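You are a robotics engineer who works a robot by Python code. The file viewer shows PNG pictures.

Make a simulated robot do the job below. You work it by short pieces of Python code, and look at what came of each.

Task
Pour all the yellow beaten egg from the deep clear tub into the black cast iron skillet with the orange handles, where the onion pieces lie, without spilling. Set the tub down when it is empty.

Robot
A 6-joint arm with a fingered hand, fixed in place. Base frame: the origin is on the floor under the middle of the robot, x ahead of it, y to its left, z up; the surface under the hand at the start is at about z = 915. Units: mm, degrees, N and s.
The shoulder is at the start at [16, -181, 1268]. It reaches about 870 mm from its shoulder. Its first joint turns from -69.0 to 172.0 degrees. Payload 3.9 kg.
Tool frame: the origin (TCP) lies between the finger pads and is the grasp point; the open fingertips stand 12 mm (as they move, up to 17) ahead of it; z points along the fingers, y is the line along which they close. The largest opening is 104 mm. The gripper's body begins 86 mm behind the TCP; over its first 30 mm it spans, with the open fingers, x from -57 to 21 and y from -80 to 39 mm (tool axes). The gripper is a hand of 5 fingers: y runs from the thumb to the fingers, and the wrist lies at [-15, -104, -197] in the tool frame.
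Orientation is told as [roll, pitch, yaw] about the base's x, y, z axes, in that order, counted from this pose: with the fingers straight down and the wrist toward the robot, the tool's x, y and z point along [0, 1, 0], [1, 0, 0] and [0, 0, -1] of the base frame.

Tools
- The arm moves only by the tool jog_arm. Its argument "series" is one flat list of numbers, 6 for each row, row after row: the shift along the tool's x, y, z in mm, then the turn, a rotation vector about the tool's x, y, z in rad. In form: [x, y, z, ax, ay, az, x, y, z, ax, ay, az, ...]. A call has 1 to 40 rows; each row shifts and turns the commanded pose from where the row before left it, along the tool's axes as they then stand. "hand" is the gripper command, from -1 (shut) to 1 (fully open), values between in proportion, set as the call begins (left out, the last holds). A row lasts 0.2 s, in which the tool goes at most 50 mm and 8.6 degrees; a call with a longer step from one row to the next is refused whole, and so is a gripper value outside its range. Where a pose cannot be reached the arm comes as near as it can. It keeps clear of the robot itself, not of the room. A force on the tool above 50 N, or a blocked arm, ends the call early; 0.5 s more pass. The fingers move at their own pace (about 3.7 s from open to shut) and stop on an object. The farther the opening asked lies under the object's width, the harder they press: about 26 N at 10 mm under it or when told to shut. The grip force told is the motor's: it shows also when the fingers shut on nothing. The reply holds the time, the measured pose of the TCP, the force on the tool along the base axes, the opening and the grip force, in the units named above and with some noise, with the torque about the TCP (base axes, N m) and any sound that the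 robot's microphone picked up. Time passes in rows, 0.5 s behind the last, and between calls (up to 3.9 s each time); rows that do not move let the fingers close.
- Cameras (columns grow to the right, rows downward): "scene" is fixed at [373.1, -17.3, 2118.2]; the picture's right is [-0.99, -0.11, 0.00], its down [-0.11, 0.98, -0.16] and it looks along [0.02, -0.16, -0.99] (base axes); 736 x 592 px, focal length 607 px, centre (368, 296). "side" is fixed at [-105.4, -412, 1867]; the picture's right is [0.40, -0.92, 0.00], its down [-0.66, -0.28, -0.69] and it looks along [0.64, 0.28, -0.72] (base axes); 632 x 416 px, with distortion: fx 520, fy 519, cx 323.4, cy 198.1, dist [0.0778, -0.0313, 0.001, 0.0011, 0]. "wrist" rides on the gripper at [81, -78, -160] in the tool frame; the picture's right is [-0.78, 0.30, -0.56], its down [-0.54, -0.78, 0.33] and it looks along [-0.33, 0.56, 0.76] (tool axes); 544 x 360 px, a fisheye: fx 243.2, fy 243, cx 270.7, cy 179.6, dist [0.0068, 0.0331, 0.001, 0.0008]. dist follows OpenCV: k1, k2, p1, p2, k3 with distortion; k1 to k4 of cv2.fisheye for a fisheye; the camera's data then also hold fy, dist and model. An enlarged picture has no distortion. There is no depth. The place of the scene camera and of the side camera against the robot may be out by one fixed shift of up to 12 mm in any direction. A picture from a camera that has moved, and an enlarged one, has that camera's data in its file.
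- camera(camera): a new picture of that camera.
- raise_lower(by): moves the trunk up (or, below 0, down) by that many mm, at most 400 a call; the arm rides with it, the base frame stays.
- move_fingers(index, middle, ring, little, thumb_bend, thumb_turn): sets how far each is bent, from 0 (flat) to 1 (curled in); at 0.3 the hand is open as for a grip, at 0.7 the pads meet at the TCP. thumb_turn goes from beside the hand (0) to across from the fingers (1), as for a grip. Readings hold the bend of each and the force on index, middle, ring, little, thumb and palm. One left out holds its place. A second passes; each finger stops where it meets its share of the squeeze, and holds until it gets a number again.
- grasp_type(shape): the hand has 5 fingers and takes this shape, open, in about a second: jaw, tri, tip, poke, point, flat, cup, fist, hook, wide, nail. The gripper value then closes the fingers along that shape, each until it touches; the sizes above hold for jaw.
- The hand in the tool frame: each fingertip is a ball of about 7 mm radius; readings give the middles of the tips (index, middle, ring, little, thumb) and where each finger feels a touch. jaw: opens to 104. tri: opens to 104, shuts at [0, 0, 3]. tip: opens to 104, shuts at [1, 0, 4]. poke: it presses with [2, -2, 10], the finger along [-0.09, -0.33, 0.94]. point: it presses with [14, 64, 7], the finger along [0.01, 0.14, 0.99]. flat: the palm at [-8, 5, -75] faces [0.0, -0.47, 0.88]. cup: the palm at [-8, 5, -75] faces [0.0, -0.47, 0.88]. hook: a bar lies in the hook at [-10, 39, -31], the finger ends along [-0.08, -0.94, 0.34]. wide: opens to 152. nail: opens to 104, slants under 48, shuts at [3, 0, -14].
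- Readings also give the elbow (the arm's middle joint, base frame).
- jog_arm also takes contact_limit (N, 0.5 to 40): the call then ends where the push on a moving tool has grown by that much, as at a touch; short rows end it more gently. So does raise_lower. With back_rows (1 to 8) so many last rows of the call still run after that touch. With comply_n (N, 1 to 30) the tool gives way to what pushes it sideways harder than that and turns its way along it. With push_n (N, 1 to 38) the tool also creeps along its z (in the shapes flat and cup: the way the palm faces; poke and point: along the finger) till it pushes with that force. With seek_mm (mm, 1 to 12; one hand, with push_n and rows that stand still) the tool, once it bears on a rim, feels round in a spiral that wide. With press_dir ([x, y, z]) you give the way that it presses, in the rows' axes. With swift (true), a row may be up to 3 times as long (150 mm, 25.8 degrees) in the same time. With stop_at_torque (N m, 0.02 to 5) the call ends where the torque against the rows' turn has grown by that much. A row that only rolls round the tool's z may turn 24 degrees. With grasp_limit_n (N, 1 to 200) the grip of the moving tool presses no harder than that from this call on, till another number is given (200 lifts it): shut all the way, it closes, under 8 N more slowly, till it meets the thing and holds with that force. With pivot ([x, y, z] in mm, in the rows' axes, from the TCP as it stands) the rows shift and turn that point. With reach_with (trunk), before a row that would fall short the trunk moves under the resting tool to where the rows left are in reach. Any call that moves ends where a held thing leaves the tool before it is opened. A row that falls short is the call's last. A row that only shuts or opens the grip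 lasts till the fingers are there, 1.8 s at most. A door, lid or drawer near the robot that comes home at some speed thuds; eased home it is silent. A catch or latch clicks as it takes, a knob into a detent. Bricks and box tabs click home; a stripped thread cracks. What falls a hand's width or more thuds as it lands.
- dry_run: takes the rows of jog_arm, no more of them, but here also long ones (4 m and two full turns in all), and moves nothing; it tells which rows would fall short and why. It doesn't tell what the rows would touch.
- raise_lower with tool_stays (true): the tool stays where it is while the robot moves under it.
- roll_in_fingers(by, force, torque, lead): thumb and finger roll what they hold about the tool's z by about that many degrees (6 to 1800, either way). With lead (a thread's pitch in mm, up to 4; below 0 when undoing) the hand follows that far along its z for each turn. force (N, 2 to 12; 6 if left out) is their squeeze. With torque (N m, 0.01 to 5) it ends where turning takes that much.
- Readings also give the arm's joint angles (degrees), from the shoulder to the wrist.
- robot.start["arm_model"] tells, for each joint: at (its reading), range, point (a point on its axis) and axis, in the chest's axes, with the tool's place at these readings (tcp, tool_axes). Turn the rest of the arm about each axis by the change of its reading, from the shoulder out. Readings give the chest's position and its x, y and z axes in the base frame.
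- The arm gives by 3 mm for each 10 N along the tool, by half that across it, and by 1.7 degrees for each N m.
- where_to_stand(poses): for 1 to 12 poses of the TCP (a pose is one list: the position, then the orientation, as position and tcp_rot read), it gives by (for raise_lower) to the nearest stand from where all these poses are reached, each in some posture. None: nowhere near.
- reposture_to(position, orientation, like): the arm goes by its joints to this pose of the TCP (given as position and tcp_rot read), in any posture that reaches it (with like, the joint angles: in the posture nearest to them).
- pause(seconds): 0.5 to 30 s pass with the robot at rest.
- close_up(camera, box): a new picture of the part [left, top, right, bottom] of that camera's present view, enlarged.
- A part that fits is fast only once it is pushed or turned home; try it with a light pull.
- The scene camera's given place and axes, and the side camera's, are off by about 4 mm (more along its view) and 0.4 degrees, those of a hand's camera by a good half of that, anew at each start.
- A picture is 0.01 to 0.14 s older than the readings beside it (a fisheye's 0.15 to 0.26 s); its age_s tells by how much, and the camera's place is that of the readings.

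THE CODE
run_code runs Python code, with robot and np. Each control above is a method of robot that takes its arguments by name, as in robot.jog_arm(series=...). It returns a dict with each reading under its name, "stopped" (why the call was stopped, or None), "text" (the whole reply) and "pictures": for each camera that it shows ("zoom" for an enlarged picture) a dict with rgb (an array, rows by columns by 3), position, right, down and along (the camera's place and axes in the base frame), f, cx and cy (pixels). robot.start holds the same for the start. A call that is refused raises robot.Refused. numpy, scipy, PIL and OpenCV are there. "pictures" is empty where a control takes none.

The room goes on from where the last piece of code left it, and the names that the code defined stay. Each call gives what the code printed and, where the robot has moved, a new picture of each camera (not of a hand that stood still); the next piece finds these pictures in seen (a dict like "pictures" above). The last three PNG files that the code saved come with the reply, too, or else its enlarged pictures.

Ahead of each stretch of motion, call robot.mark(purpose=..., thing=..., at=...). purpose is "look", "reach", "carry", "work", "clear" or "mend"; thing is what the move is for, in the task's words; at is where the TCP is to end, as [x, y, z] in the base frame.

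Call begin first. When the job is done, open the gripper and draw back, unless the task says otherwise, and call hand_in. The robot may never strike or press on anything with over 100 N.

Request:
begin()

```text
The code runs in /workdir/runs/start0.
clock: 0.0
position: [610.8, 11.1, 1409.6]
tcp_rot: [0.1, 0.1, -0.1]
contact_force: [0.3, 0.5, -0.1]
moment: [-0.01, 0.0, 0.01]
finger_gap: 103.8
grip_force: 0.0
shape: jaw
bend: [0.3, 0.3, 0.3, 0.3, 0.3, 0.97]
finger forces: [0.0, 0.0, 0.0, 0.0, 0.0, 0.0]
fingertips: [[5.4, 58.2, 2.7], [-10.7, 59.0, 4.5], [-27.8, 59.1, 0.6], [-43.2, 57.0, -19.3], [-0.1, -59.0, 2.3]]
joint angles: [107.2, -23.5, 0.0, 36.3, -8.6, -106.8, 19.7]
elbow: [299.3, -50.0, 1382.6]
trunk travel left (down, up): [-371.0, 86.0]
chest position: [-22.0, -1.2, 1268.2]
chest axes: [[0.9997, -0.0002, -0.0226], [0.0002, 1.0, 0.0007], [0.0226, -0.0007, 0.9997]]
at 0 s; pictures: scene, wrist, side
```

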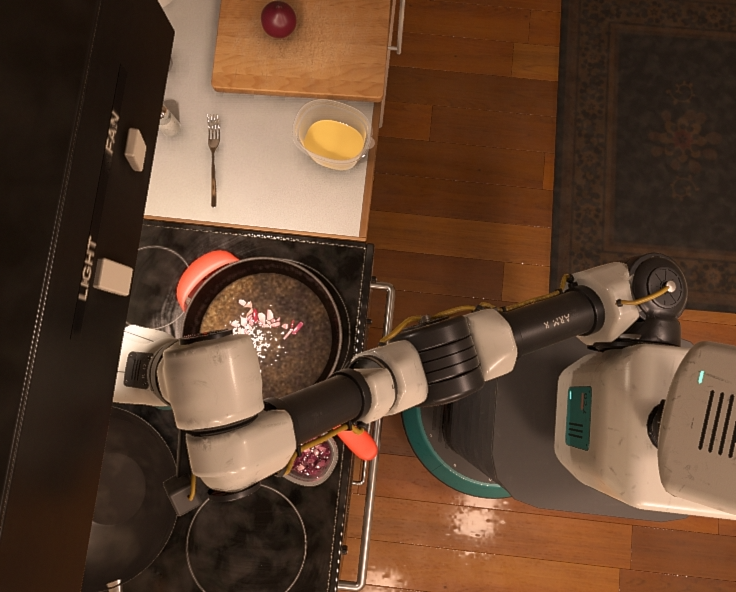

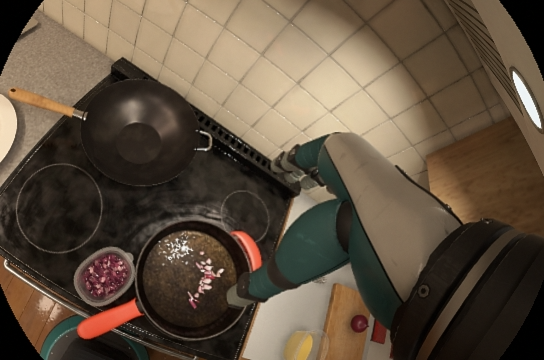

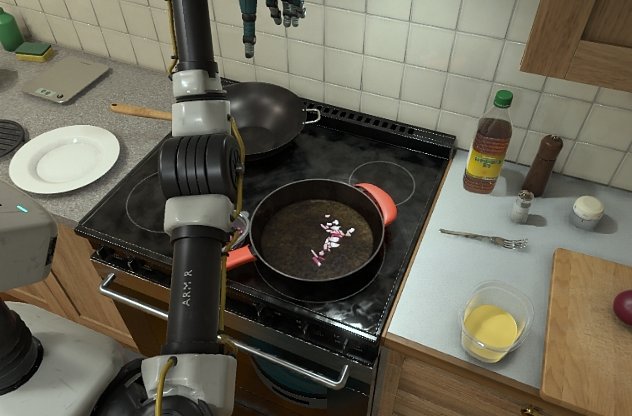

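```python
print(robot.start.keys())
print(robot.start['arm_model'])
for k,v in robot.start['pictures'].items():
    print(k,{a:b for a,b in v.items() if a!='rgb'})
from PIL import Image
z1=robot.close_up(camera='scene',box=[275,80,395,190])
z2=robot.close_up(camera='side',box=[440,265,555,375])
z3=robot.close_up(camera='side',box=[215,160,415,310])
for i,z in enumerate((z1,z2,z3)):
    p=z['pictures']['zoom']; print({a:b for a,b in p.items() if a!='rgb'},p['rgb'].shape)
    Image.fromarray(p['rgb']).save(f'z{i}.png')
```

```text
dict_keys(['stopped', 'text', 'clock', 'position', 'tcp_rot', 'contact_force', 'moment', 'finger_gap', 'grip_force', 'shape', 'bend', 'finger forces', 'fingertips', 'joint angles', 'elbow', 'trunk travel left (down, up)', 'chest position', 'chest axes', 'pictures', 'arm_model'])
{'at': [107.21, -23.52, 0.0, 36.34, -8.59, -106.77, 19.67], 'range': [[-66.0, 170.0], [-23.0, 147.0], [0.0, 0.0], [2.0, 144.0], [-164.0, 164.0], [-115.0, 115.0], [-172.0, 172.0]], 'point': [[37.6, -110.7, 1.1], [37.6, -180.4, 1.2], [124.5, -140.7, 28.2], [318.4, -48.2, 119.9], [392.4, -10.0, 178.0], [517.6, -1.8, 352.7], [551.7, -1.8, 309.5]], 'axis': [[0.0, -1.0, 0.0007], [0.2977, -0.0007, -0.9547], [0.0, 0.0, 0.0], [0.3809, -0.9169, 0.1195], [0.5287, 0.322, 0.7854], [0.2633, -0.9418, 0.2088], [0.62, -0.0006, -0.7846]], 'slides': [False, False, False, False, False, False, False], 'tcp': [626.5, 13.1, 157.9], 'tool_axes': [[0.0008, 1.0, -0.0001], [0.9997, -0.0008, 0.023], [0.023, -0.0002, -0.9997]]}
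scene {'position': array([ 373.1,  -17.3, 2118.2]), 'right': array([-0.9939, -0.1107,  0.    ]), 'down': array([-0.1093,  0.9812, -0.1589]), 'along': array([ 0.0176, -0.1579, -0.9873]), 'f': 606.6, 'cx': 368.0, 'cy': 296.0, 'age_s': 0.136}
wrist {'position': array([ 533.7,   92. , 1570.7]), 'right': array([ 0.296 , -0.7766,  0.5562]), 'down': array([-0.7784, -0.5336, -0.3308]), 'along': array([ 0.5536, -0.3351, -0.7624]), 'f': 243.2, 'cx': 270.7, 'cy': 179.6, 'fy': 243.0, 'dist': array([0.0068, 0.0331, 0.001 , 0.0008]), 'model': 'fisheye', 'age_s': 0.228}
side {'position': array([-105.4, -412. , 1867. ]), 'right': array([ 0.3959, -0.9183,  0.    ]), 'down': array([-0.6603, -0.2847, -0.6949]), 'along': array([ 0.6381,  0.2751, -0.7191]), 'f': 520.0, 'cx': 323.4, 'cy': 198.1, 'fy': 519.0, 'dist': array([ 0.0778, -0.0313,  0.001 ,  0.0011,  0.    ]), 'model': 'radial', 'age_s': 0.125}
{'position': array([ 373.1,  -17.3, 2118.2]), 'right': array([-0.9939, -0.1107,  0.    ]), 'down': array([-0.1093,  0.9812, -0.1589]), 'along': array([ 0.0176, -0.1579, -0.9873]), 'f': 3264.4, 'cx': 545.6, 'cy': 1162.5, 'age_s': 0.136} (592, 736, 3)
{'position': array([-105.4, -412. , 1867. ]), 'right': array([ 0.3959, -0.9183,  0.    ]), 'down': array([-0.6603, -0.2847, -0.6949]), 'along': array([ 0.6381,  0.2751, -0.7191]), 'f': 1978.8, 'cx': -336.4, 'cy': -250.7, 'age_s': 0.125} (415, 632, 3)
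{'position': array([-105.4, -412. , 1867. ]), 'right': array([ 0.3959, -0.9183,  0.    ]), 'down': array([-0.6603, -0.2847, -0.6949]), 'along': array([ 0.6381,  0.2751, -0.7191]), 'f': 1440.4, 'cx': 339.2, 'cy': 105.6, 'age_s': 0.125} (415, 632, 3)
at 0 s; pictures: z0.png, z1.png, z2.png
```

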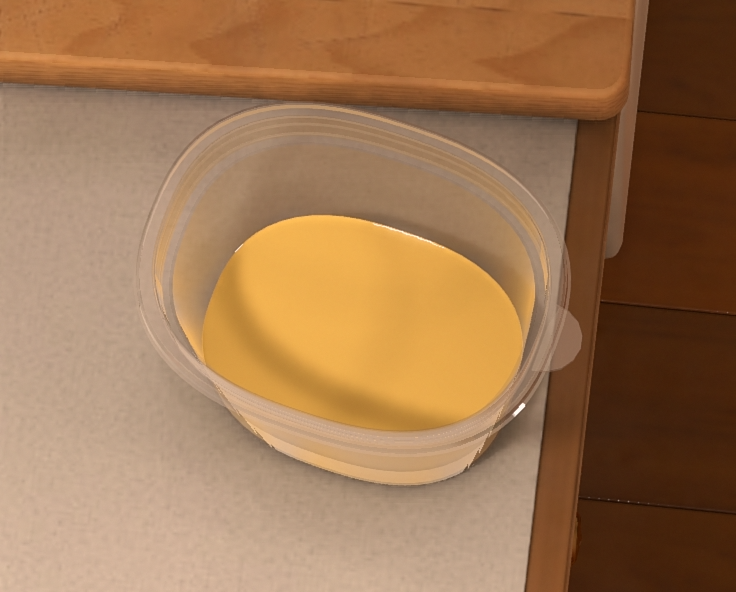

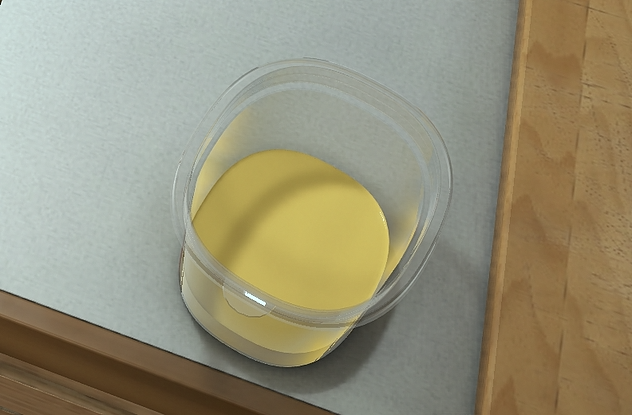

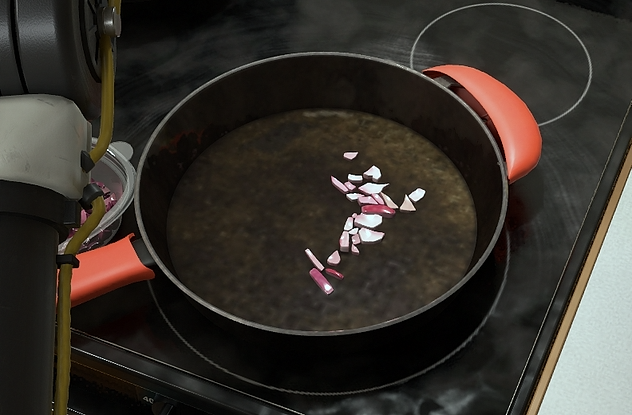

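```python
import cv2
from scipy.spatial.transform import Rotation as Rot
Z0=z1['pictures']['zoom'];Z1=z2['pictures']['zoom'];Z2=z3['pictures']['zoom']
def ray(p,u,v):
    m=p.get('model')
    fy=p.get('fy',p['f'])
    if m=='radial':
        K=np.array([[p['f'],0,p['cx']],[0,fy,p['cy']],[0,0,1.]])
        a=cv2.undistortPoints(np.array([[[u,v]]],float),K,np.array(p['dist']))[0,0]
    elif m=='fisheye':
        K=np.array([[p['f'],0,p['cx']],[0,fy,p['cy']],[0,0,1.]])
        a=cv2.fisheye.undistortPoints(np.array([[[u,v]]],float),K,np.array(p['dist']))[0,0]
    else: a=[(u-p['cx'])/p['f'],(v-p['cy'])/fy]
    d=a[0]*np.array(p['right'])+a[1]*np.array(p['down'])+np.array(p['along'])
    return np.array(p['position'],float),d/np.linalg.norm(d)
def atz(p,u,v,z):
    o,d=ray(p,u,v);return o+d*(z-o[2])/d[2]
def proj(p,P):
    P=np.atleast_2d(np.array(P,float))-p['position']
    c=np.stack([P@p['right'],P@p['down'],P@p['along']],1)
    fy=p.get('fy',p['f']);m=p.get('model')
    K=np.array([[p['f'],0,p['cx']],[0,fy,p['cy']],[0,0,1.]])
    if m=='radial': return cv2.projectPoints(c,np.zeros(3),np.zeros(3),K,np.array(p['dist']))[0][:,0]
    if m=='fisheye': return cv2.fisheye.projectPoints(c[None],np.zeros(3),np.zeros(3),K,np.array(p['dist']))[0][0]
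    return np.stack([c[:,0]/c[:,2]*p['f']+p['cx'],c[:,1]/c[:,2]*fy+p['cy']],1)
def tri(*obs):
    A=np.zeros((3,3));b=np.zeros(3);rs=[]
    for p,u,v in obs:
        o,d=ray(p,u,v);M=np.eye(3)-np.outer(d,d);A+=M;b+=M@o;rs.append((o,M))
    X=np.linalg.solve(A,b)
    return X,[np.linalg.norm(M@(X-o)) for o,M in rs]
np.set_printoptions(precision=1,suppress=True,linewidth=160)
print('tab',tri((Z0,581,342),(Z1,238,314)))
z4=robot.close_up(camera='scene',box=[165,235,385,415]);Z3=z4['pictures']['zoom']
Image.fromarray(Z3['rgb']).save('a.png')
z5=robot.close_up(camera='scene',box=[140,60,400,270]);Z4=z5['pictures']['zoom']
Image.fromarray(Z4['rgb']).save('b.png')
z6=robot.close_up(camera='side',box=[370,180,632,416]);Z5=z6['pictures']['zoom']
Image.fromarray(Z5['rgb']).save('c.png')
```

```text
tab (array([ 411.1, -480.5, 1030.7]), [np.float64(2.671358931709353), np.float64(2.671358931709398)])
at 0 s; pictures: a.png, b.png, c.png
```

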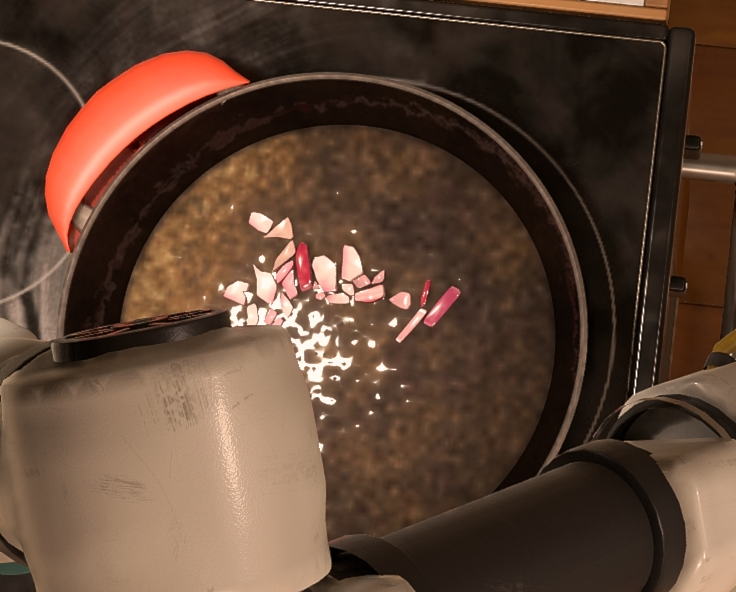

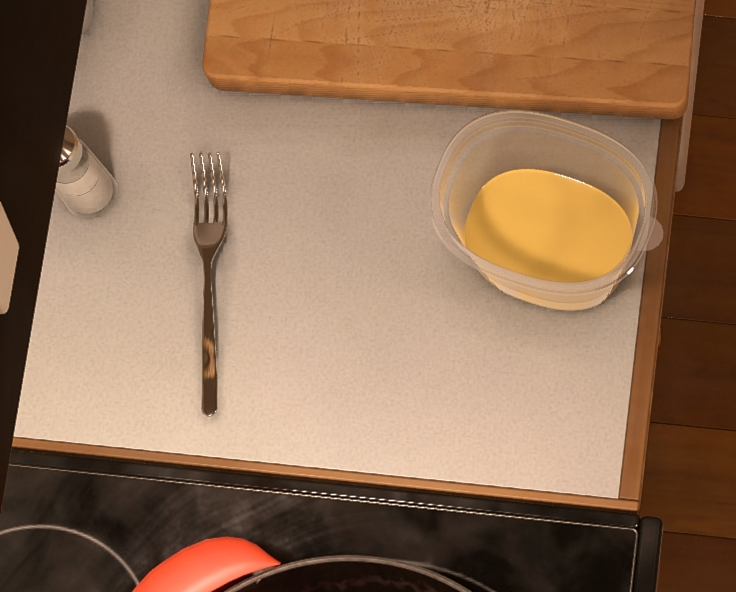

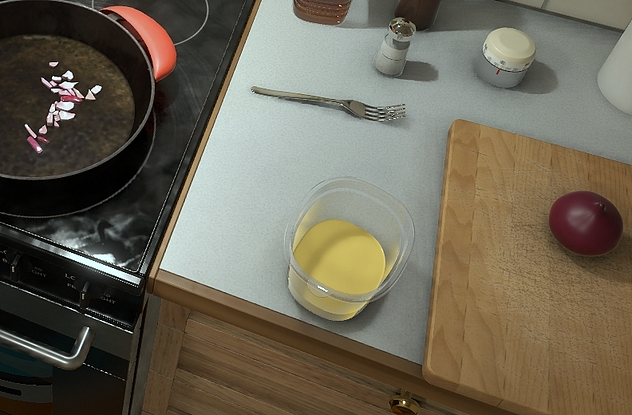

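```python
print('counter corner',tri((Z4,619,498),(Z5,160,268)))
print('fork end',tri((Z4,209,414),(Z5,251,88)))
print('board corner far',tri((Z4,209,76),(Z5,455,121)))
print('board corner near',tri((Z4,683,108),(Z5,427,375)))
print('onion',tri((Z3,443,306),(Z2,321,280)))
print('onion2',tri((Z3,261,222),(Z2,417,194)))
print('handle tip',tri((Z3,249,82),(Z2,511,183)))
print('handle tip2',tri((Z3,71,252),(Z2,422,72)))
rim0=[(305,103),(260,108),(220,124),(185,150),(160,190),(143,235),(137,275),(142,315),(160,352),(195,387),(240,413),(310,438),(390,450),(450,445),(495,431),(530,405),(552,368),(567,305),(570,270),(562,235),(540,198),(505,166),(460,142),(410,122),(355,108)]
rim1=[(305,58),(270,63),(245,76),(220,98),(197,130),(180,165),(173,195),(175,220),(188,250),(215,277),(255,306),(300,324),(335,328),(365,323),(395,305),(418,275),(440,230),(452,190),(451,160),(438,128),(412,101),(375,80),(340,64)]
from scipy.optimize import least_squares
def fitse(P):
    def r(q):
        cx,cy,a,b,th,n=q
        d=P[:,:2]-[cx,cy];c,s=np.cos(th),np.sin(th)
        x=d[:,0]*c+d[:,1]*s;y=-d[:,0]*s+d[:,1]*c
        rho=(np.abs(x/a)**n+np.abs(y/b)**n)**(1/n)
        return (1-1/rho)*np.hypot(x,y)
    m=P.mean(0);s=least_squares(r,[m[0],m[1],72,60,-0.2,2.8])
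    q=s.x.copy();q[4]=np.degrees(q[4]);return q,np.std(s.fun)
for z in (1000,1010,1020,1030,1040):
    print(z,fitse(np.array([atz(Z0,*u,z) for u in rim0])),fitse(np.array([atz(Z1,*u,z) for u in rim1])))
sk3=[(330,73),(250,83),(180,112),(120,163),(80,225),(61,300),(400,82),(470,115),(530,170),(570,235),(587,310),(583,385),(560,450)]
sk2=[(325,52),(260,59),(200,85),(155,130),(135,190),(142,240),(175,287),(240,322),(320,336),(400,323),(465,283),(500,230),(508,180),(495,130),(455,88),(390,60)]
def fitc(P):
    s=least_squares(lambda q:np.hypot(P[:,0]-q[0],P[:,1]-q[1])-q[2],[*P.mean(0)[:2],130]);return s.x,np.std(s.fun)
for z in (960,970,980,990,1000):
    print(z,fitc(np.array([atz(Z3,*u,z) for u in sk3])),fitc(np.array([atz(Z2,*u,z) for u in sk2])))
```

```text
counter corner (array([ 424.8, -320.5,  950.1]), [np.float64(0.05037047192947337), np.float64(0.05037047192952596)])
fork end (array([ 718.9, -347.4,  953.2]), [np.float64(1.114575300878452), np.float64(1.1145753008783983)])
board corner far (array([ 753. , -593.7,  967.7]), [np.float64(0.772762678728643), np.float64(0.7727626787288631)])
board corner near (array([ 409.9, -606.8,  965. ]), [np.float64(2.4297269808003015), np.float64(2.4297269808004742)])
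onion (array([ 521.1, -126.2,  957.1]), [np.float64(0.1431008836935787), np.float64(0.1431008836937071)])
onion2 (array([ 633.9, -163.5,  957.1]), [np.float64(0.04990117048545131), np.float64(0.049901170485442445)])
handle tip (array([ 644. , -238.7,  994.6]), [np.float64(0.013076779804405005), np.float64(0.013076779804554803)])
handle tip2 (array([ 728.8, -129.4,  999.8]), [np.float64(0.22769394029750992), np.float64(0.22769394029761597)])
1000 (array([ 498.2, -511.8,   78.6,   63. ,  -11.5,    2.4]), np.float64(0.5891024828126726)) (array([ 513.6, -501. ,   78.7,   61.4,  -12.9,    2.6]), np.float64(0.4760569411722273))
1010 (array([ 497.1, -507.4,   77.9,   62.4,  -11.5,    2.4]), np.float64(0.583834172289527)) (array([ 506.4, -500. ,   77.8,   60.7,  -12.9,    2.6]), np.float64(0.47056608833158564))
1020 (array([ 496. , -503. ,   77.2,   61.8,  -11.5,    2.4]), np.float64(0.5785658617627152)) (array([ 499.3, -499. ,   76.9,   60. ,  -12.9,    2.6]), np.float64(0.46507523549179247))
1030 (array([ 494.9, -498.5,   76.5,   61.3,  -11.5,    2.4]), np.float64(0.5732975512329006)) (array([ 492.1, -497.9,   75.9,   59.3,  -12.9,    2.6]), np.float64(0.4595843826530858))
1040 (array([ 493.7, -494.1,   75.8,   60.7,  -11.5,    2.4]), np.float64(0.5680292407052953)) (array([ 485. , -496.9,   75. ,   58.6,  -12.9,    2.6]), np.float64(0.4540935298144064))
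960 (array([ 589.7, -102.4,  155.5]), np.float64(1.0788902613434794)) (array([614.2, -86.1, 156.3]), np.float64(1.5817699238879201))
970 (array([ 587.8, -101.6,  154.2]), np.float64(1.0695750285568992)) (array([606.3, -89.7, 154.6]), np.float64(1.564330343690729))
980 (array([ 586. , -100.9,  152.8]), np.float64(1.0602597957702757)) (array([598.4, -93.3, 152.9]), np.float64(1.546890763493508))
990 (array([ 584.1, -100.2,  151.5]), np.float64(1.0509445629837049)) (array([590.4, -96.9, 151.2]), np.float64(1.529451183296277))
1000 (array([582.2, -99.4, 150.1]), np.float64(1.0416293301970931)) (array([ 582.5, -100.5,  149.4]), np.float64(1.512011603099055))
at 0 s; pictures: none, as the robot has not moved
```

```python
W1=robot.close_up(camera='wrist',box=[120,205,280,350])['pictures']['zoom']
W2=robot.close_up(camera='wrist',box=[230,270,400,360])['pictures']['zoom']
W3=robot.close_up(camera='side',box=[120,0,400,180])['pictures']['zoom']
Image.fromarray(W1['rgb']).save('a.png');Image.fromarray(W2['rgb']).save('b.png');Image.fromarray(W3['rgb']).save('c.png')
print({a:b for a,b in W1.items() if a!='rgb'})
print(proj(W1,[[521.1,-126.2,957.1],[633.9,-163.5,957.1],[644,-238.7,994.6],[728.8,-129.4,999.8]]))
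```

```text
{'position': array([ 533.7,   92. , 1570.7]), 'right': array([ 0.3, -0.8,  0.6]), 'down': array([-0.8, -0.5, -0.3]), 'along': array([ 0.6, -0.3, -0.8]), 'f': 607.3, 'cx': 516.2, 'cy': -52.3, 'age_s': 0.228}
[[316.5 322.1]
 [403.3 208.3]
 [485.4 227.1]
 [429.8 100.3]]
at 0 s; pictures: a.png, b.png, c.png
```

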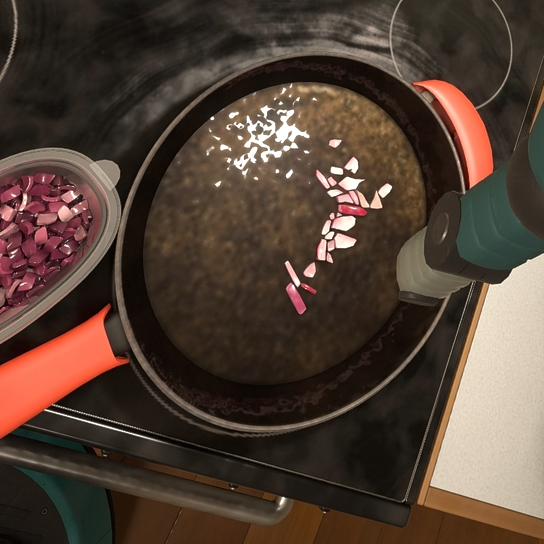

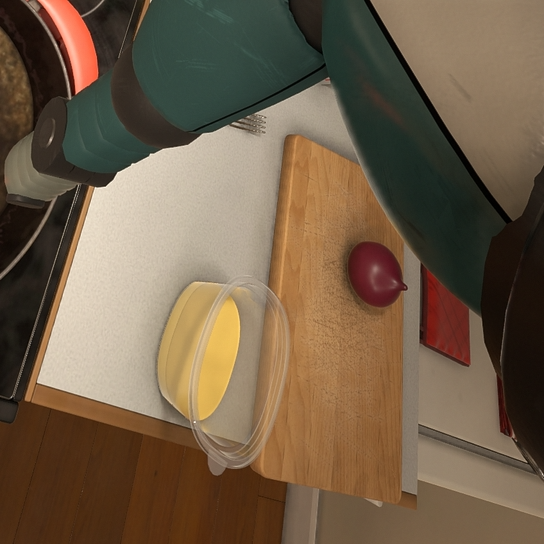

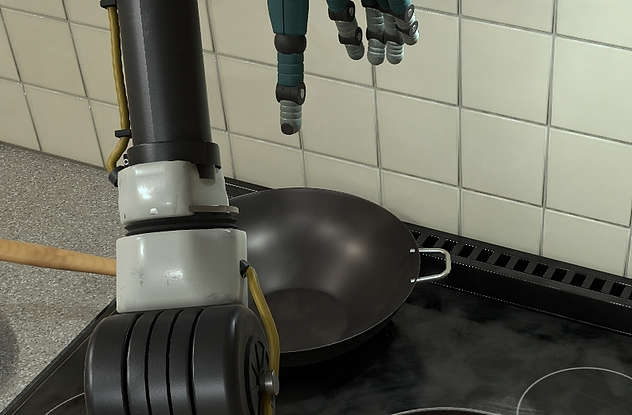

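```python
R0=np.array([[0,1,0],[1,0,0],[0,0,-1.]]).T
def Rof(rpy): return Rot.from_euler('xyz',rpy,degrees=True).as_matrix()@R0
def rpyof(R): return Rot.from_matrix(R@R0.T).as_euler('xyz',degrees=True)
st=robot.start
Rs=Rof(st['tcp_rot']);ps=np.array(st['position'])
tips=np.array(st['fingertips'])@Rs.T+ps
print(tips,proj(W3,tips))
pts={
'corner':[(Z4,619,498),(Z5,160,268),(W2,37,383)],
'bfar':[(Z4,209,76),(Z5,455,121),(W2,294,136)],
'onion':[(Z3,443,306),(Z2,321,280),(W1,296,298)],
'onion2':[(Z3,261,222),(Z2,417,194),(W1,385,190)],
'h2':[(Z3,71,252),(Z2,422,72),(W1,413,83)],
'tab':[(Z0,581,342),(Z1,238,314),(W2,215,475)],
}
for k,o in pts.items():
    print(k,'\n sc-si',tri(o[0],o[1]),'\n sc-wr',tri(o[0],o[2]),'\n si-wr',tri(o[1],o[2]))
    print(' at915',[atz(*x,915) for x in o])
```

```text
[[ 669.    16.4 1406.8]
 [ 669.8    0.3 1405. ]
 [ 669.9  -16.8 1408.8]
 [ 667.8  -32.2 1428.7]
 [ 551.8   11.1 1407.4]] [[349.1  58.2]
 [367.8  63.8]
 [387.   63.4]
 [402.8  44.6]
 [282.8 130.5]]
corner 
 sc-si (array([ 424.8, -320.5,  950.1]), [np.float64(0.05037047192947337), np.float64(0.05037047192952596)]) 
 sc-wr (array([ 426.1, -339.6,  871.5]), [np.float64(2.5412919437389414), np.float64(2.54129194373899)]) 
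 si-wr (array([ 435.8, -313.3,  921.3]), [np.float64(6.619700356501949), np.float64(6.619700356502003)])
 at915 [array([ 426.3, -329.6,  915. ]), array([ 445. , -316.9,  915. ]), array([ 430.8, -311.4,  915. ])]
bfar 
 sc-si (array([ 753. , -593.7,  967.7]), [np.float64(0.772762678728643), np.float64(0.7727626787288631)]) 
 sc-wr (array([ 776.6, -626.6,  904.1]), [np.float64(2.033020658259654), np.float64(2.033020658259834)]) 
 si-wr (array([ 770.8, -595.2,  940.2]), [np.float64(6.185326173797479), np.float64(6.185326173797574)])
 at915 [array([ 770.9, -621. ,  915. ]), array([ 802.6, -603.7,  915. ]), array([ 774.8, -615.4,  915. ])]
onion 
 sc-si (array([ 521.1, -126.2,  957.1]), [np.float64(0.1431008836935787), np.float64(0.1431008836937071)]) 
 sc-wr (array([ 533.5, -135.4,  846.9]), [np.float64(1.792988834808049), np.float64(1.7929888348080945)]) 
 si-wr (array([ 536. , -113.5,  928.7]), [np.float64(5.876866004211866), np.float64(5.876866004211856)])
 at915 [array([ 526.4, -130. ,  915. ]), array([ 550.2, -113.1,  915. ]), array([ 532.2, -113.1,  915. ])]
onion2 
 sc-si (array([ 633.9, -163.5,  957.1]), [np.float64(0.04990117048545131), np.float64(0.049901170485442445)]) 
 sc-wr (array([ 659.1, -177. ,  851.8]), [np.float64(1.524296601147584), np.float64(1.5242966011478416)]) 
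 si-wr (array([ 651. , -152.8,  929.4]), [np.float64(5.659340025889151), np.float64(5.659340025888955)])
 at915 [array([ 643.4, -168.7,  915. ]), array([ 668.2, -152. ,  915. ]), array([ 649.4, -153.7,  915. ])]
h2 
 sc-si (array([ 728.8, -129.4,  999.8]), [np.float64(0.22769394029750992), np.float64(0.22769394029761597)]) 
 sc-wr (array([ 763.5, -137.9,  907. ]), [np.float64(5.1862870400539425), np.float64(5.186287040054005)]) 
 si-wr (array([ 749.6, -118.5,  972.8]), [np.float64(4.841653564124388), np.float64(4.841653564124182)])
 at915 [array([ 755.6, -137.6,  915. ]), array([ 810.5, -101.9,  915. ]), array([ 766.1, -134.9,  915. ])]
tab 
 sc-si (array([ 411.1, -480.5, 1030.7]), [np.float64(2.671358931709353), np.float64(2.671358931709398)]) 
 sc-wr (array([ 412.2, -507.2,  971.5]), [np.float64(2.5982753335270887), np.float64(2.5982753335270967)]) 
 si-wr (array([ 419.9, -477.1, 1005.5]), [np.float64(5.102813482859164), np.float64(5.102813482859317)])
 at915 [array([ 416.7, -532.6,  915. ]), array([ 480.5, -487.4,  915. ]), array([ 398.3, -562. ,  915. ])]
at 0 s; pictures: none, as the robot has not moved
```

```python
def camname(p):
    if np.allclose(p['position'],[373.1,-17.3,2118.2],atol=1):return 0
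    if np.allclose(p['position'],[-105.4,-412,1867],atol=1):return 1
    return 2
def corr(p,q):
    i=camname(p);p=dict(p)
    d=q[3+6*i:6+6*i];w=q[6+6*i:9+6*i]
    A=np.stack([p['right'],p['down'],p['along']],1)
    p['position']=p['position']+A@d+(q[:3] if i<2 else 0)
    A=A@Rot.from_rotvec(np.radians(w)).as_matrix()
    p['right'],p['down'],p['along']=A.T
    return p
known=[(W3,tips[4],(290,124)),(W3,tips[0],(357,51)),(W3,tips[1],(376,57)),(W3,tips[2],(395,56))]
def bundle(pts,known,extra=None):
    names=list(pts)
    X0=np.array([tri(*pts[k])[0] for k in names])
    sig=np.array([6,6,6, 4,4,8,.4,.4,.4, 4,4,8,.4,.4,.4, 2.3,2.3,4,.25,.25,.25])
    def r(x):
        q=x[:21];X=x[21:].reshape(-1,3);out=[q/sig]
        for k,P in zip(names,X):
            for p,u,v in pts[k]:
                s=p['f']*[0.7/607,0.7/520,0.6/243][camname(p)]
                out.append((proj(corr(p,q),P)[0]-[u,v])/s)
        for p,P,uv in known:
            out.append((proj(corr(p,q),P)[0]-uv)/(p['f']*1.2/520))
        if extra: out.append(extra(dict(zip(names,X))))
        return np.concatenate(out)
    s=least_squares(r,np.r_[np.zeros(21),X0.ravel()])
    C=np.linalg.inv(s.jac.T@s.jac);sd=np.sqrt(np.diag(C))[21:].reshape(-1,3)
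    print('cost',2*s.cost,'q',np.round(s.x[:21],2))
    for k,P,e in zip(names,s.x[21:].reshape(-1,3),sd):print(k,P,e)
    return s.x[:21]
Q=bundle(pts,known)
Q2=bundle(pts,known,lambda d:np.array([(d['corner'][2]-915)/3]))
```

```text
cost 8.357476382185503 q [ 0.1  4.6 -1.1 -1.1  2.1 -1.2 -0.4 -0.3  0.3 -0.1  0.9 -1.  -0.3 -0.1  0.1  0.5  0.7  1.6 -0.   0.1 -0.2]
corner [ 432.8 -311.6  919.8] [3.5 3.7 7.1]
bfar [ 767.4 -591.9  939.5] [5.4 6.2 8.1]
onion [ 532.7 -112.4  926.1] [3.4 2.8 6.9]
onion2 [ 647.8 -151.3  927.3] [4.  2.8 7.2]
h2 [ 745.4 -116.9  971.5] [4.6 2.7 6.9]
tab [ 418.1 -475.6 1004.5] [3.7 4.8 6.5]
cost 8.751036415151551 q [-0.6  4.4 -0.2 -1.2  2.3 -2.1 -0.5 -0.4  0.3 -0.   1.1 -2.9 -0.3 -0.1  0.1  0.1  0.4  1.9  0.1  0.  -0.1]
corner [ 433.2 -312.7  915.7] [3.5 3.4 2.8]
bfar [ 769.6 -594.5  935.4] [4.3 4.6 4.8]
onion [ 533.4 -112.5  922.6] [3.2 2.8 4. ]
onion2 [ 649.1 -151.5  923.7] [3.4 2.8 4.4]
h2 [ 747.2 -116.9  968.1] [3.7 2.7 4.5]
tab [ 418.4 -477.4 1001. ] [3.6 3.9 3.5]
at 0 s; pictures: none, as the robot has not moved
```

```python
Q=Q2
C=lambda p:corr(p,Q)
for z in (990,995,1000,1005):
    print(z,fitse(np.array([atz(C(Z0),*u,z) for u in rim0])),fitse(np.array([atz(C(Z1),*u,z) for u in rim1])))
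for z in (960,965,970):
    print(z,fitc(np.array([atz(C(Z3),*u,z) for u in sk3])),fitc(np.array([atz(C(Z2),*u,z) for u in sk2])))
egg0=[(203,345),(210,300),(228,262),(250,236),(285,219),(325,214),(370,222),(430,240),(480,265),(510,297),(523,335),(519,365)]
egg1=[(192,220),(207,195),(230,168),(255,153),(280,150),(310,155),(345,174),(372,197),(387,225),(388,255),(378,285)]
for z in (925,930,935,940,945):
    P=np.array([atz(C(Z0),*u,z) for u in egg0]+[atz(C(Z1),*u,z) for u in egg1])
    print(z,fitse(P))
W4=robot.close_up(camera='wrist',box=[275,318,340,360])['pictures']['zoom']
Image.fromarray(W4['rgb']).resize((1088,int(W4['rgb'].shape[0]*2))).save('a.png')
Image.fromarray(Z1['rgb']).resize((1264,830),Image.LANCZOS).save('b.png')
```

```text
990 (array([ 504.8, -499. ,   79.3,   63.2,  -11.8,    2.4]), np.float64(0.594065368012319)) (array([ 510. , -498. ,   79. ,   61.9,  -12.9,    2.6]), np.float64(0.484164686932962))
995 (array([ 504.2, -496.8,   78.9,   62.9,  -11.8,    2.4]), np.float64(0.5914360201951065)) (array([ 506.5, -497.5,   78.5,   61.5,  -12.9,    2.6]), np.float64(0.4814078295867657))
1000 (array([ 503.6, -494.7,   78.6,   62.6,  -11.8,    2.4]), np.float64(0.5888066723733508)) (array([ 503. , -497. ,   78.1,   61.2,  -12.9,    2.6]), np.float64(0.4786509722407287))
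1005 (array([ 503.1, -492.5,   78.2,   62.3,  -11.8,    2.4]), np.float64(0.5861773245582649)) (array([ 499.5, -496.5,   77.6,   60.8,  -12.9,    2.6]), np.float64(0.4758941148942909))
960 (array([597.6, -85.9, 155.9]), np.float64(1.0625946792106604)) (array([602.3, -83.5, 155.4]), np.float64(1.5362319941096247))
965 (array([596.6, -85.5, 155.3]), np.float64(1.0580132737042258)) (array([598.4, -85.3, 154.5]), np.float64(1.5277735896010163))
970 (array([595.6, -85.2, 154.6]), np.float64(1.0534318681978039)) (array([594.5, -87.1, 153.7]), np.float64(1.519315185092431))
925 (array([ 507.6, -498.7,   62.5,   49.4,   -9.4,    2.7]), np.float64(1.6511688918810918))
930 (array([ 506.3, -497.9,   61.6,   48.4,  -11. ,    2.6]), np.float64(0.9185846031918466))
935 (array([ 505. , -497.1,   60.7,   47.5,  -12.6,    2.5]), np.float64(0.2886181219484211))
940 (array([ 503.7, -496.4,   59.9,   46.5,  -14.2,    2.5]), np.float64(0.7038544085569225))
945 (array([ 502.4, -495.6,   59.2,   45.6,  -15.6,    2.4]), np.float64(1.4756987335491136))
at 0 s; pictures: a.png, b.png
```

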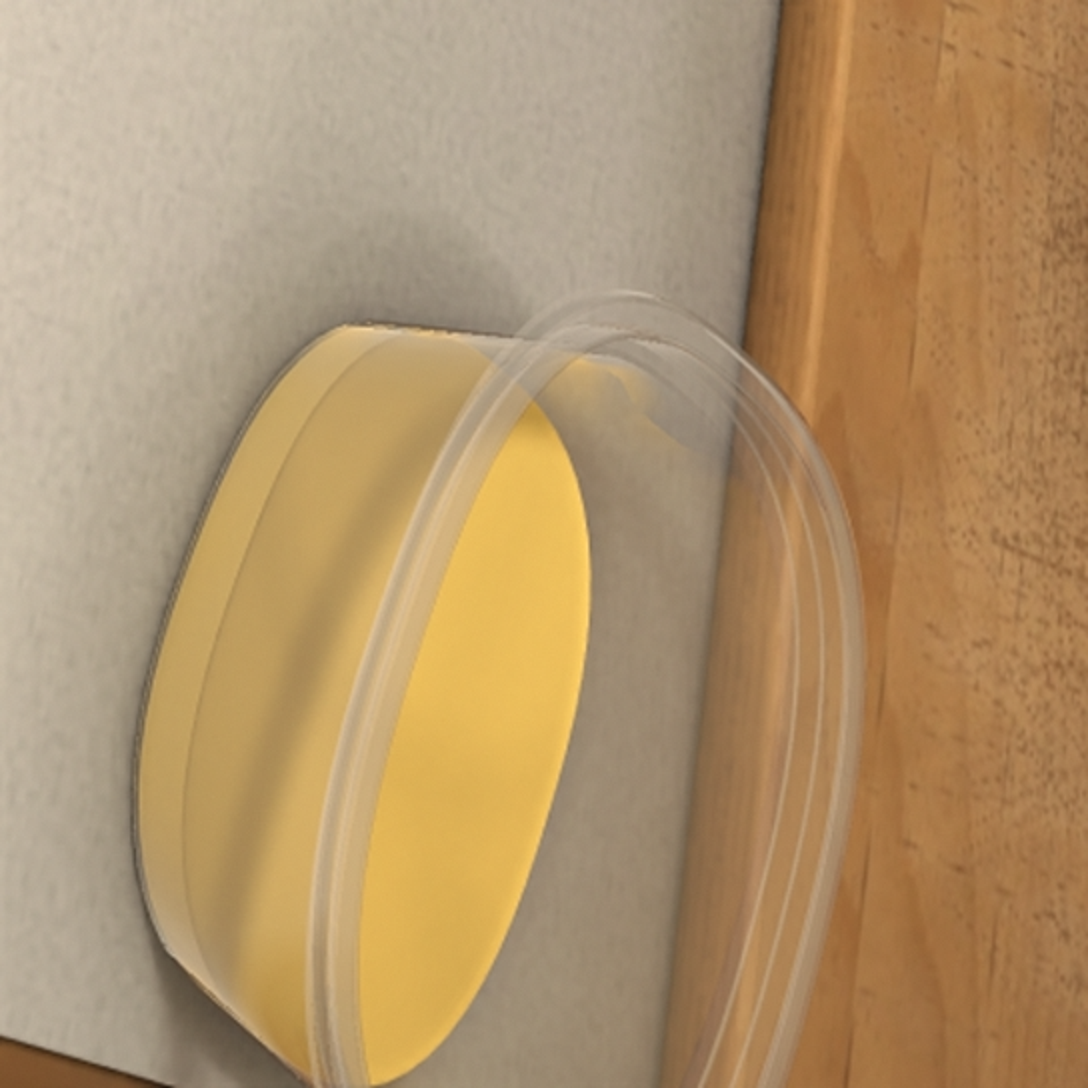

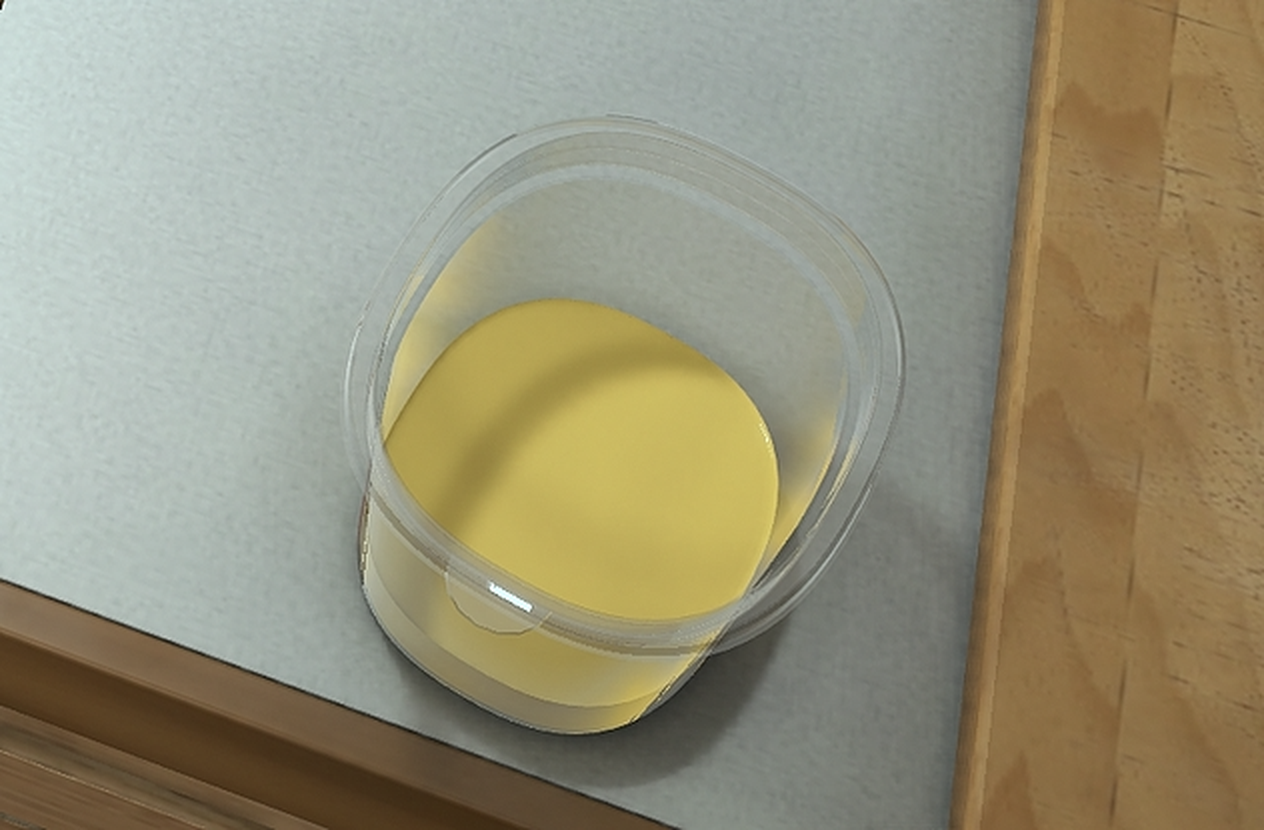

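```python
am=st['arm_model']
AT=np.array(am['at']);PT=np.array(am['point']);AX=np.array(am['axis']);RG=np.array(am['range'])
chp=np.array(st['chest position']);chR=np.array(st['chest axes']).T
J=[0,1,3,4,5,6]
def fk(q,dz=0,full=False):
    R=np.eye(3);t=np.zeros(3);P=[]
    for k,j in enumerate(J):
        P.append(R@PT[j]+t)
        Rj=Rot.from_rotvec(AX[j]/np.linalg.norm(AX[j])*np.radians(q[k]-AT[j])).as_matrix()
        t=t+R@(PT[j]-Rj@PT[j]);R=R@Rj
    o=chp+[0,0,dz]
    p=chR@(R@np.array(am['tcp'])+t)+o;Rt=chR@R@np.array(am['tool_axes']).T
    if full:return p,Rt,np.array(P)@chR.T+o
    return p,Rt
def ik(p,R,q0,dz=0):
    def r(q):
        a,b=fk(q,dz);return np.r_[a-p,200*Rot.from_matrix(b@R.T).as_rotvec()]
    lo=RG[J,0]-1;hi=RG[J,1]+1
    s=least_squares(r,np.clip(q0,lo+.01,hi-.01),bounds=(lo,hi));return s.x,np.linalg.norm(s.fun)
print(fk(AT[J]))
TC=np.array([504.3,-496.8]);TH=-12.6
def Rside(yaw,pitch):
    B=np.array([[0,0,1.],[0,-1,0],[1,0,0]]).T
    return Rot.from_euler('ZY',[yaw,pitch],degrees=True).as_matrix()@B
u=np.array([np.cos(np.radians(TH)),np.sin(np.radians(TH)),0])
Rg=Rside(TH,8);pg=np.r_[TC,969]-15*u
print(rpyof(Rg),pg)
rng=np.random.default_rng(0)
def allik(p,R,dz=0):
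    S=[]
    for i in range(30):
        q,e=ik(p,R,rng.uniform(RG[J,0],RG[J,1]),dz)
        if e<1 and not any(np.abs(q-s).max()<2 for s in S):S.append(q)
    for q in S:print(q,'elbow',fk(q,dz,True)[2][2],'wrist',fk(q,dz,True)[2][4])
    return S
allik(pg,Rg);print();allik(pg-90*u+[0,0,15],Rg)
print('board edge',[atz(C(Z4),*x,935) for x in [(215,85),(450,97),(680,110)]],[atz(C(Z4),*x,915) for x in [(450,107),(660,119)]])
print('counter edge',[atz(C(Z4),*x,915) for x in [(680,125),(660,320),(641,500)]])
print('stove front',[atz(C(Z3),*x,915) for x in [(695,35),(670,370)]])
S0=st['pictures']
print('oven handle',tri((C(S0['scene']),391,288),(C(S0['side']),342,385)))
print('skillet handle end',tri((C(S0['scene']),372,457),(C(S0['wrist']),79,333)))
print('onion tub',tri((C(S0['scene']),311,459),(C(S0['wrist']),105,276)))
```

```text
(array([ 607.9,   11.7, 1411.9]), array([[ 0.,  1.,  0.],
       [ 1., -0.,  0.],
       [ 0.,  0., -1.]]))
[  82.     0.  -102.6] [ 489.7 -493.5  969. ]
[ -6.   43.8 109.2 144.2  64.4 -15.5] elbow [  15.2 -410.6 1027.6] wrist [ 319.8 -348.6  981.6]

[-24.5  58.3 126.  146.   79.6  -1.8] elbow [ -33.  -463.1 1098.7] wrist [ 231.9 -329.   996.6]
board edge [array([ 764.1, -587.9,  935. ]), array([ 589.6, -596.5,  935. ]), array([ 419.5, -603.9,  935. ])] [array([ 592.3, -598.5,  915. ]), array([ 434.4, -605.3,  915. ])]
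counter edge [array([ 419. , -602.1,  915. ]), array([ 417.8, -449. ,  915. ]), array([ 417.1, -312.4,  915. ])]
stove front [array([ 399.9, -296.8,  915. ]), array([393.1, -89.3, 915. ])]
oven handle (array([ 358. , -243.3,  759.9]), [np.float64(4.454356179073537), np.float64(4.454356179073573)])
skillet handle end (array([361.2, 112.5, 979.7]), [np.float64(0.03372056410731746), np.float64(0.03372056410732877)])
onion tub (array([487.4, 130.9, 865.7]), [np.float64(12.43280107372286), np.float64(12.432801073722805)])
at 0 s; pictures: none, as the robot has not moved
```

```python
ppre=pg-100*u+[0,0,25]
RGs=RG.copy();RG[6]=[-300,300]
for dz in (0,-60,-120,60):
    print('dz',dz);
    for p in (pg,ppre):
        print(ik(p,Rg,[-6,43,109,-36,-64,165],dz),ik(p,Rg,[-6,43,109,144,64,-15],dz))
RG[:]=RGs
qpre,_=ik(ppre,Rg,[-6,43,109,144,64,-15])
for s in np.linspace(0,1,11):
    p,R,P=fk(AT[J]+s*(qpre-AT[J]),0,True);print(round(s,1),p,'wrist',P[4],'elbow',P[2])
def rows_to(poses,p,R):
    out=[]
    for p2,R2 in poses:
        out+=list(R.T@(p2-p))+list(Rot.from_matrix(R.T@R2).as_rotvec());p,R=p2,R2
    return [float(x) for x in out]
print(robot.dry_run(series=rows_to([(ppre,Rg),(pg,Rg)],ps,Rs))['text'])
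print(robot.where_to_stand(poses=[list(map(float,[*ppre,*rpyof(Rg)])),list(map(float,[*pg,*rpyof(Rg)]))])['text'])
```

```text
dz 0
(array([ -4.8,  27.3,  91.2, -58.6, -50.2, 176.2]), np.float64(3.017237232694745e-13)) (array([ -6. ,  43.8, 109.2, 144.2,  64.4, -15.5]), np.float64(2.255573786598171e-13))
(array([-25.8,  36.1, 112. , -55.3, -62.2, 181.7]), np.float64(3.891261893702576e-13)) (array([-26.9,  62.7, 128.7, 147.8,  83.2,   1.1]), np.float64(6.212880621338779e-12))
dz -60
(array([ -4.1,  31. , 101.3, -48.4, -56.6, 165.6]), np.float64(2.8478600683631253e-13)) (array([ -5. ,  53.5, 116.1, 153.9,  72.4, -16.8]), np.float64(3.3641115649029606e-13))
(array([-28. ,  47.1, 122.2, -45. , -72.5, 178.9]), np.float64(5.963353030818785e-13)) (array([-28.3,  84.1, 134.7, 162.8,  94.6,  12.5]), np.float64(1.6709003065438408e-12))
dz -120
(array([ -1.7,  35.6, 109.6, -39.5, -64. , 157.3]), np.float64(2.0188926686457407e-12)) (array([ -2.3,  63.9, 121. , 164. ,  79.3, -16.4]), np.float64(2.6123505597519563e-13))
(array([-33.8,  69.2, 131.1, -32.1, -88.8, 189.1]), np.float64(5.296881330378712)) (array([-22.3,  87.1, 138.4, 165. , 101.3,   9.5]), np.float64(20.712538687997895))
dz 60
(array([ -3.7,  24.3,  79.2, -70.6, -45.2, 189.6]), np.float64(2.44288363012343e-13)) (array([ -5.3,  35.3, 100.3, 134. ,  56.3, -11.5]), np.float64(2.0300009402026424e-12))
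(array([-23.7,  29.5, 100.5, -65.6, -54.8, 189.8]), np.float64(1.5208975498141018e-12)) (array([-25.2,  47. , 120.4, 136.4,  71.3,  -2.5]), np.float64(3.169096186618625e-13))
0.0 [ 607.9   11.7 1411.9] wrist [ 503.4   -3.4 1609.1] elbow [ 299.   -49.5 1380.8]
0.1 [ 701.1   -8.1 1353.6] wrist [ 571.4  -94.5 1514.1] elbow [ 333.7  -96.5 1312.8]
0.2 [ 761.5  -53.1 1308.9] wrist [ 604.4 -178.3 1407.2] elbow [ 344.3 -145.4 1236.1]
0.3 [ 785.3 -124.1 1274.6] wrist [ 603.8 -251.6 1302.8] elbow [ 329.4 -195.2 1160. ]
0.4 [ 771.6 -209.  1247.2] wrist [ 576.  -311.5 1211.7] elbow [ 291.2 -244.6 1093.7]
0.5 [ 727.3 -292.4 1224.1] wrist [ 530.  -355.3 1139.6] elbow [ 234.9 -292.6 1044.7]
0.6 [ 665.8 -363.3 1201.2] wrist [ 474.3 -381.4 1087.1] elbow [ 168.3 -338.  1018.1]
0.7 [ 601.  -417.4 1171.8] wrist [ 414.9 -389.3 1050.9] elbow [ 100.5 -380.  1015.7]
0.8 [ 539.4 -453.8 1127.9] wrist [ 354.  -380.3 1026.7] elbow [  40.3 -417.4 1035.6]
0.9 [ 475.  -471.7 1066. ] wrist [ 290.4 -357.8 1011.6] elbow [  -4.8 -449.6 1072.9]
1.0 [ 392.1 -471.7  994. ] wrist [ 222.2 -326.8 1006.6] elbow [ -29.6 -475.7 1120.3]
would fall short: row 1, 2 (row 1: joint 2 at its end (1 is at the shoulder); short by 662.0 mm and 121.0 degrees; another posture of the arm reaches the last pose; with reach_with the robot looks for a place from which the rows are in reach)
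fingertips at the last pose, as now bent (base frame): [[480.0, -551.0, 976.0], [478.0, -551.0, 959.0], [472.0, -550.0, 943.0], [452.0, -544.0, 931.0], [503.0, -436.0, 970.0]]
by: 0.0
at 0 s; pictures: scene, wrist, side
```

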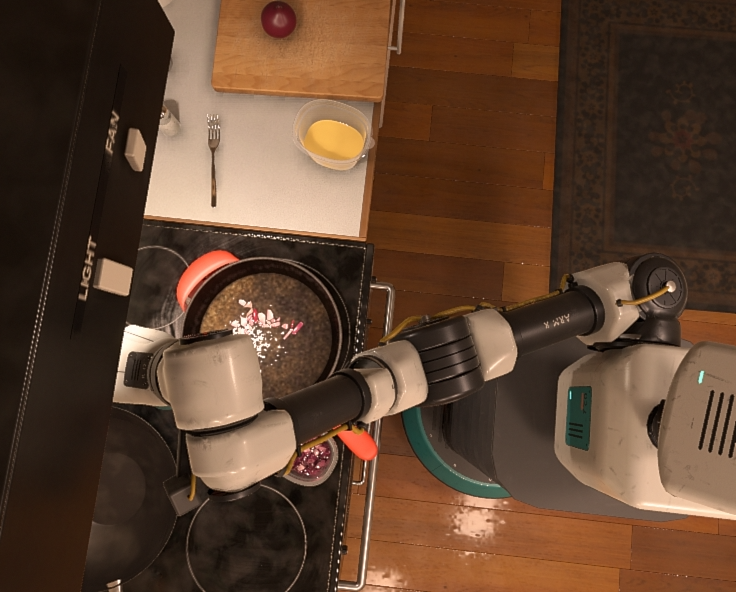

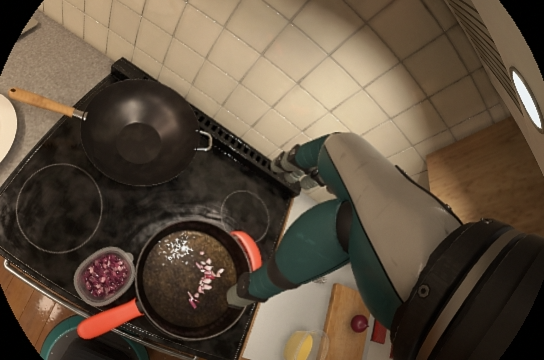

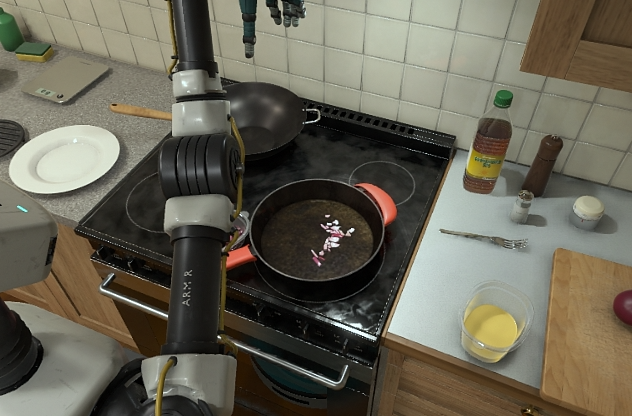

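```python
for z in (1580,1620,1680): print('hood edge',atz(C(S0['scene']),125,330,z),atz(C(S0['scene']),174,33,z))
def ikpos(p,qw,q0):
    s=least_squares(lambda a:fk(np.r_[a,qw])[0]-p,q0[:3]);return np.r_[s.x,qw],np.linalg.norm(s.fun)
ppre=pg-100*u+[0,0,45]
qpre,_=ik(ppre,Rg,[-6,43,109,144,64,-15]);print(qpre)
q=AT[J].copy()
for s in np.linspace(0,1,11):
    q,e=ikpos(ps+s*(ppre-ps),AT[J][3:]+s*(qpre[3:]-AT[J][3:]),q)
    p,R,P=fk(q,0,True);print(round(s,1),q,round(e,1),p,'wrist',P[4],'elbow',P[2],rpyof(R),np.degrees(Rot.from_matrix(R@Rg.T).magnitude()).round())
```

```text
hood edge [ 599.1  -38.2 1580. ] [ 600.1 -327.6 1580. ]
hood edge [ 582.4  -36.1 1620. ] [ 583.3 -304.  1620. ]
hood edge [ 557.3  -33.  1680. ] [ 558.1 -268.8 1680. ]
[-27.3  69.1 131.  152.2  87.3   3.8]
0.0 [ 105.4  -23.4   39.3   -8.6 -106.8   19.7] 0.0 [ 610.8   11.1 1409.6] wrist [ 503.1   -8.3 1604.7] elbow [ 302.7  -50.3 1372.1] [ 1.2 -1.   0.1] 123.0
0.1 [132.5 -17.  -18.8   7.5 -87.4  18.1] 0.0 [ 588.9  -37.2 1370. ] wrist [ 532.4  -63.1 1584.9] elbow [ 233.4  -84.8 1499.8] [ 3.2 13.3 -0.2] 130.0
0.2 [143.4  -6.5 -47.4  23.6 -68.   16.5] 0.0 [ 567.1  -85.5 1330.5] wrist [ 503.3 -181.9 1522. ] elbow [ 193.5 -144.2 1546.5] [26.  14.6 -3.3] 117.0
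0.3 [149.3   7.9 -70.3  39.7 -48.6  14.9] 0.0 [ 545.2 -133.7 1290.9] wrist [ 441.3 -279.6 1424.9] elbow [ 163.4 -227.3 1562.5] [ 53.   18.3 -14. ] 98.0
0.4 [152.8  23.2 -88.2  55.7 -29.1  13.3] 0.0 [ 523.3 -182.  1251.4] wrist [ 365. -316. 1335.] elbow [ 134.  -312.  1550.1] [ 75.1  30.  -29.4] 80.0
0.5 [155.7  35.6 -99.6  71.8  -9.7  11.7] 0.0 [ 501.4 -230.3 1211.8] wrist [ 307.7 -309.6 1290.4] elbow [ 104.5 -374.1 1524.2] [ 84.3  46.2 -48.6] 69.0
0.6 [ 157.6   42.1 -103.8   87.9    9.7   10.2] 0.0 [ 479.6 -278.6 1172.2] wrist [ 287.6 -297.  1285.6] elbow [  86.3 -403.3 1505.6] [ 72.1  58.9 -80.3] 65.0
0.7 [ 154.9   39.  -100.6  104.    29.1    8.6] 0.0 [ 457.7 -326.9 1132.7] wrist [ 309.5 -287.7 1295.6] elbow [ 102.7 -389.9 1512.2] [  42.9   54.6 -123.4] 63.0
0.8 [145.8  34.5 -90.  120.1  48.5   7. ] 0.0 [ 435.8 -375.2 1093.1] wrist [ 366.5 -296.5 1290.7] elbow [ 149.1 -369.2 1508. ] [  26.3   39.8 -154.5] 70.0
0.9 [133.6  37.4 -72.8 136.1  67.9   5.4] 0.0 [ 413.9 -423.4 1053.6] wrist [ 431.  -359.9 1267.3] elbow [ 189.3 -382.8 1467.8] [ 14.6  25.6 176.7] 91.0
1.0 [117.2  42.2 -50.6 152.2  87.3   3.8] 0.0 [ 392.1 -471.7 1014. ] wrist [ 472.7 -462.  1222.4] elbow [ 223.  -403.8 1402.7] [  8.9  10.5 152.9] 116.0
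at 0 s; pictures: none, as the robot has not moved
```

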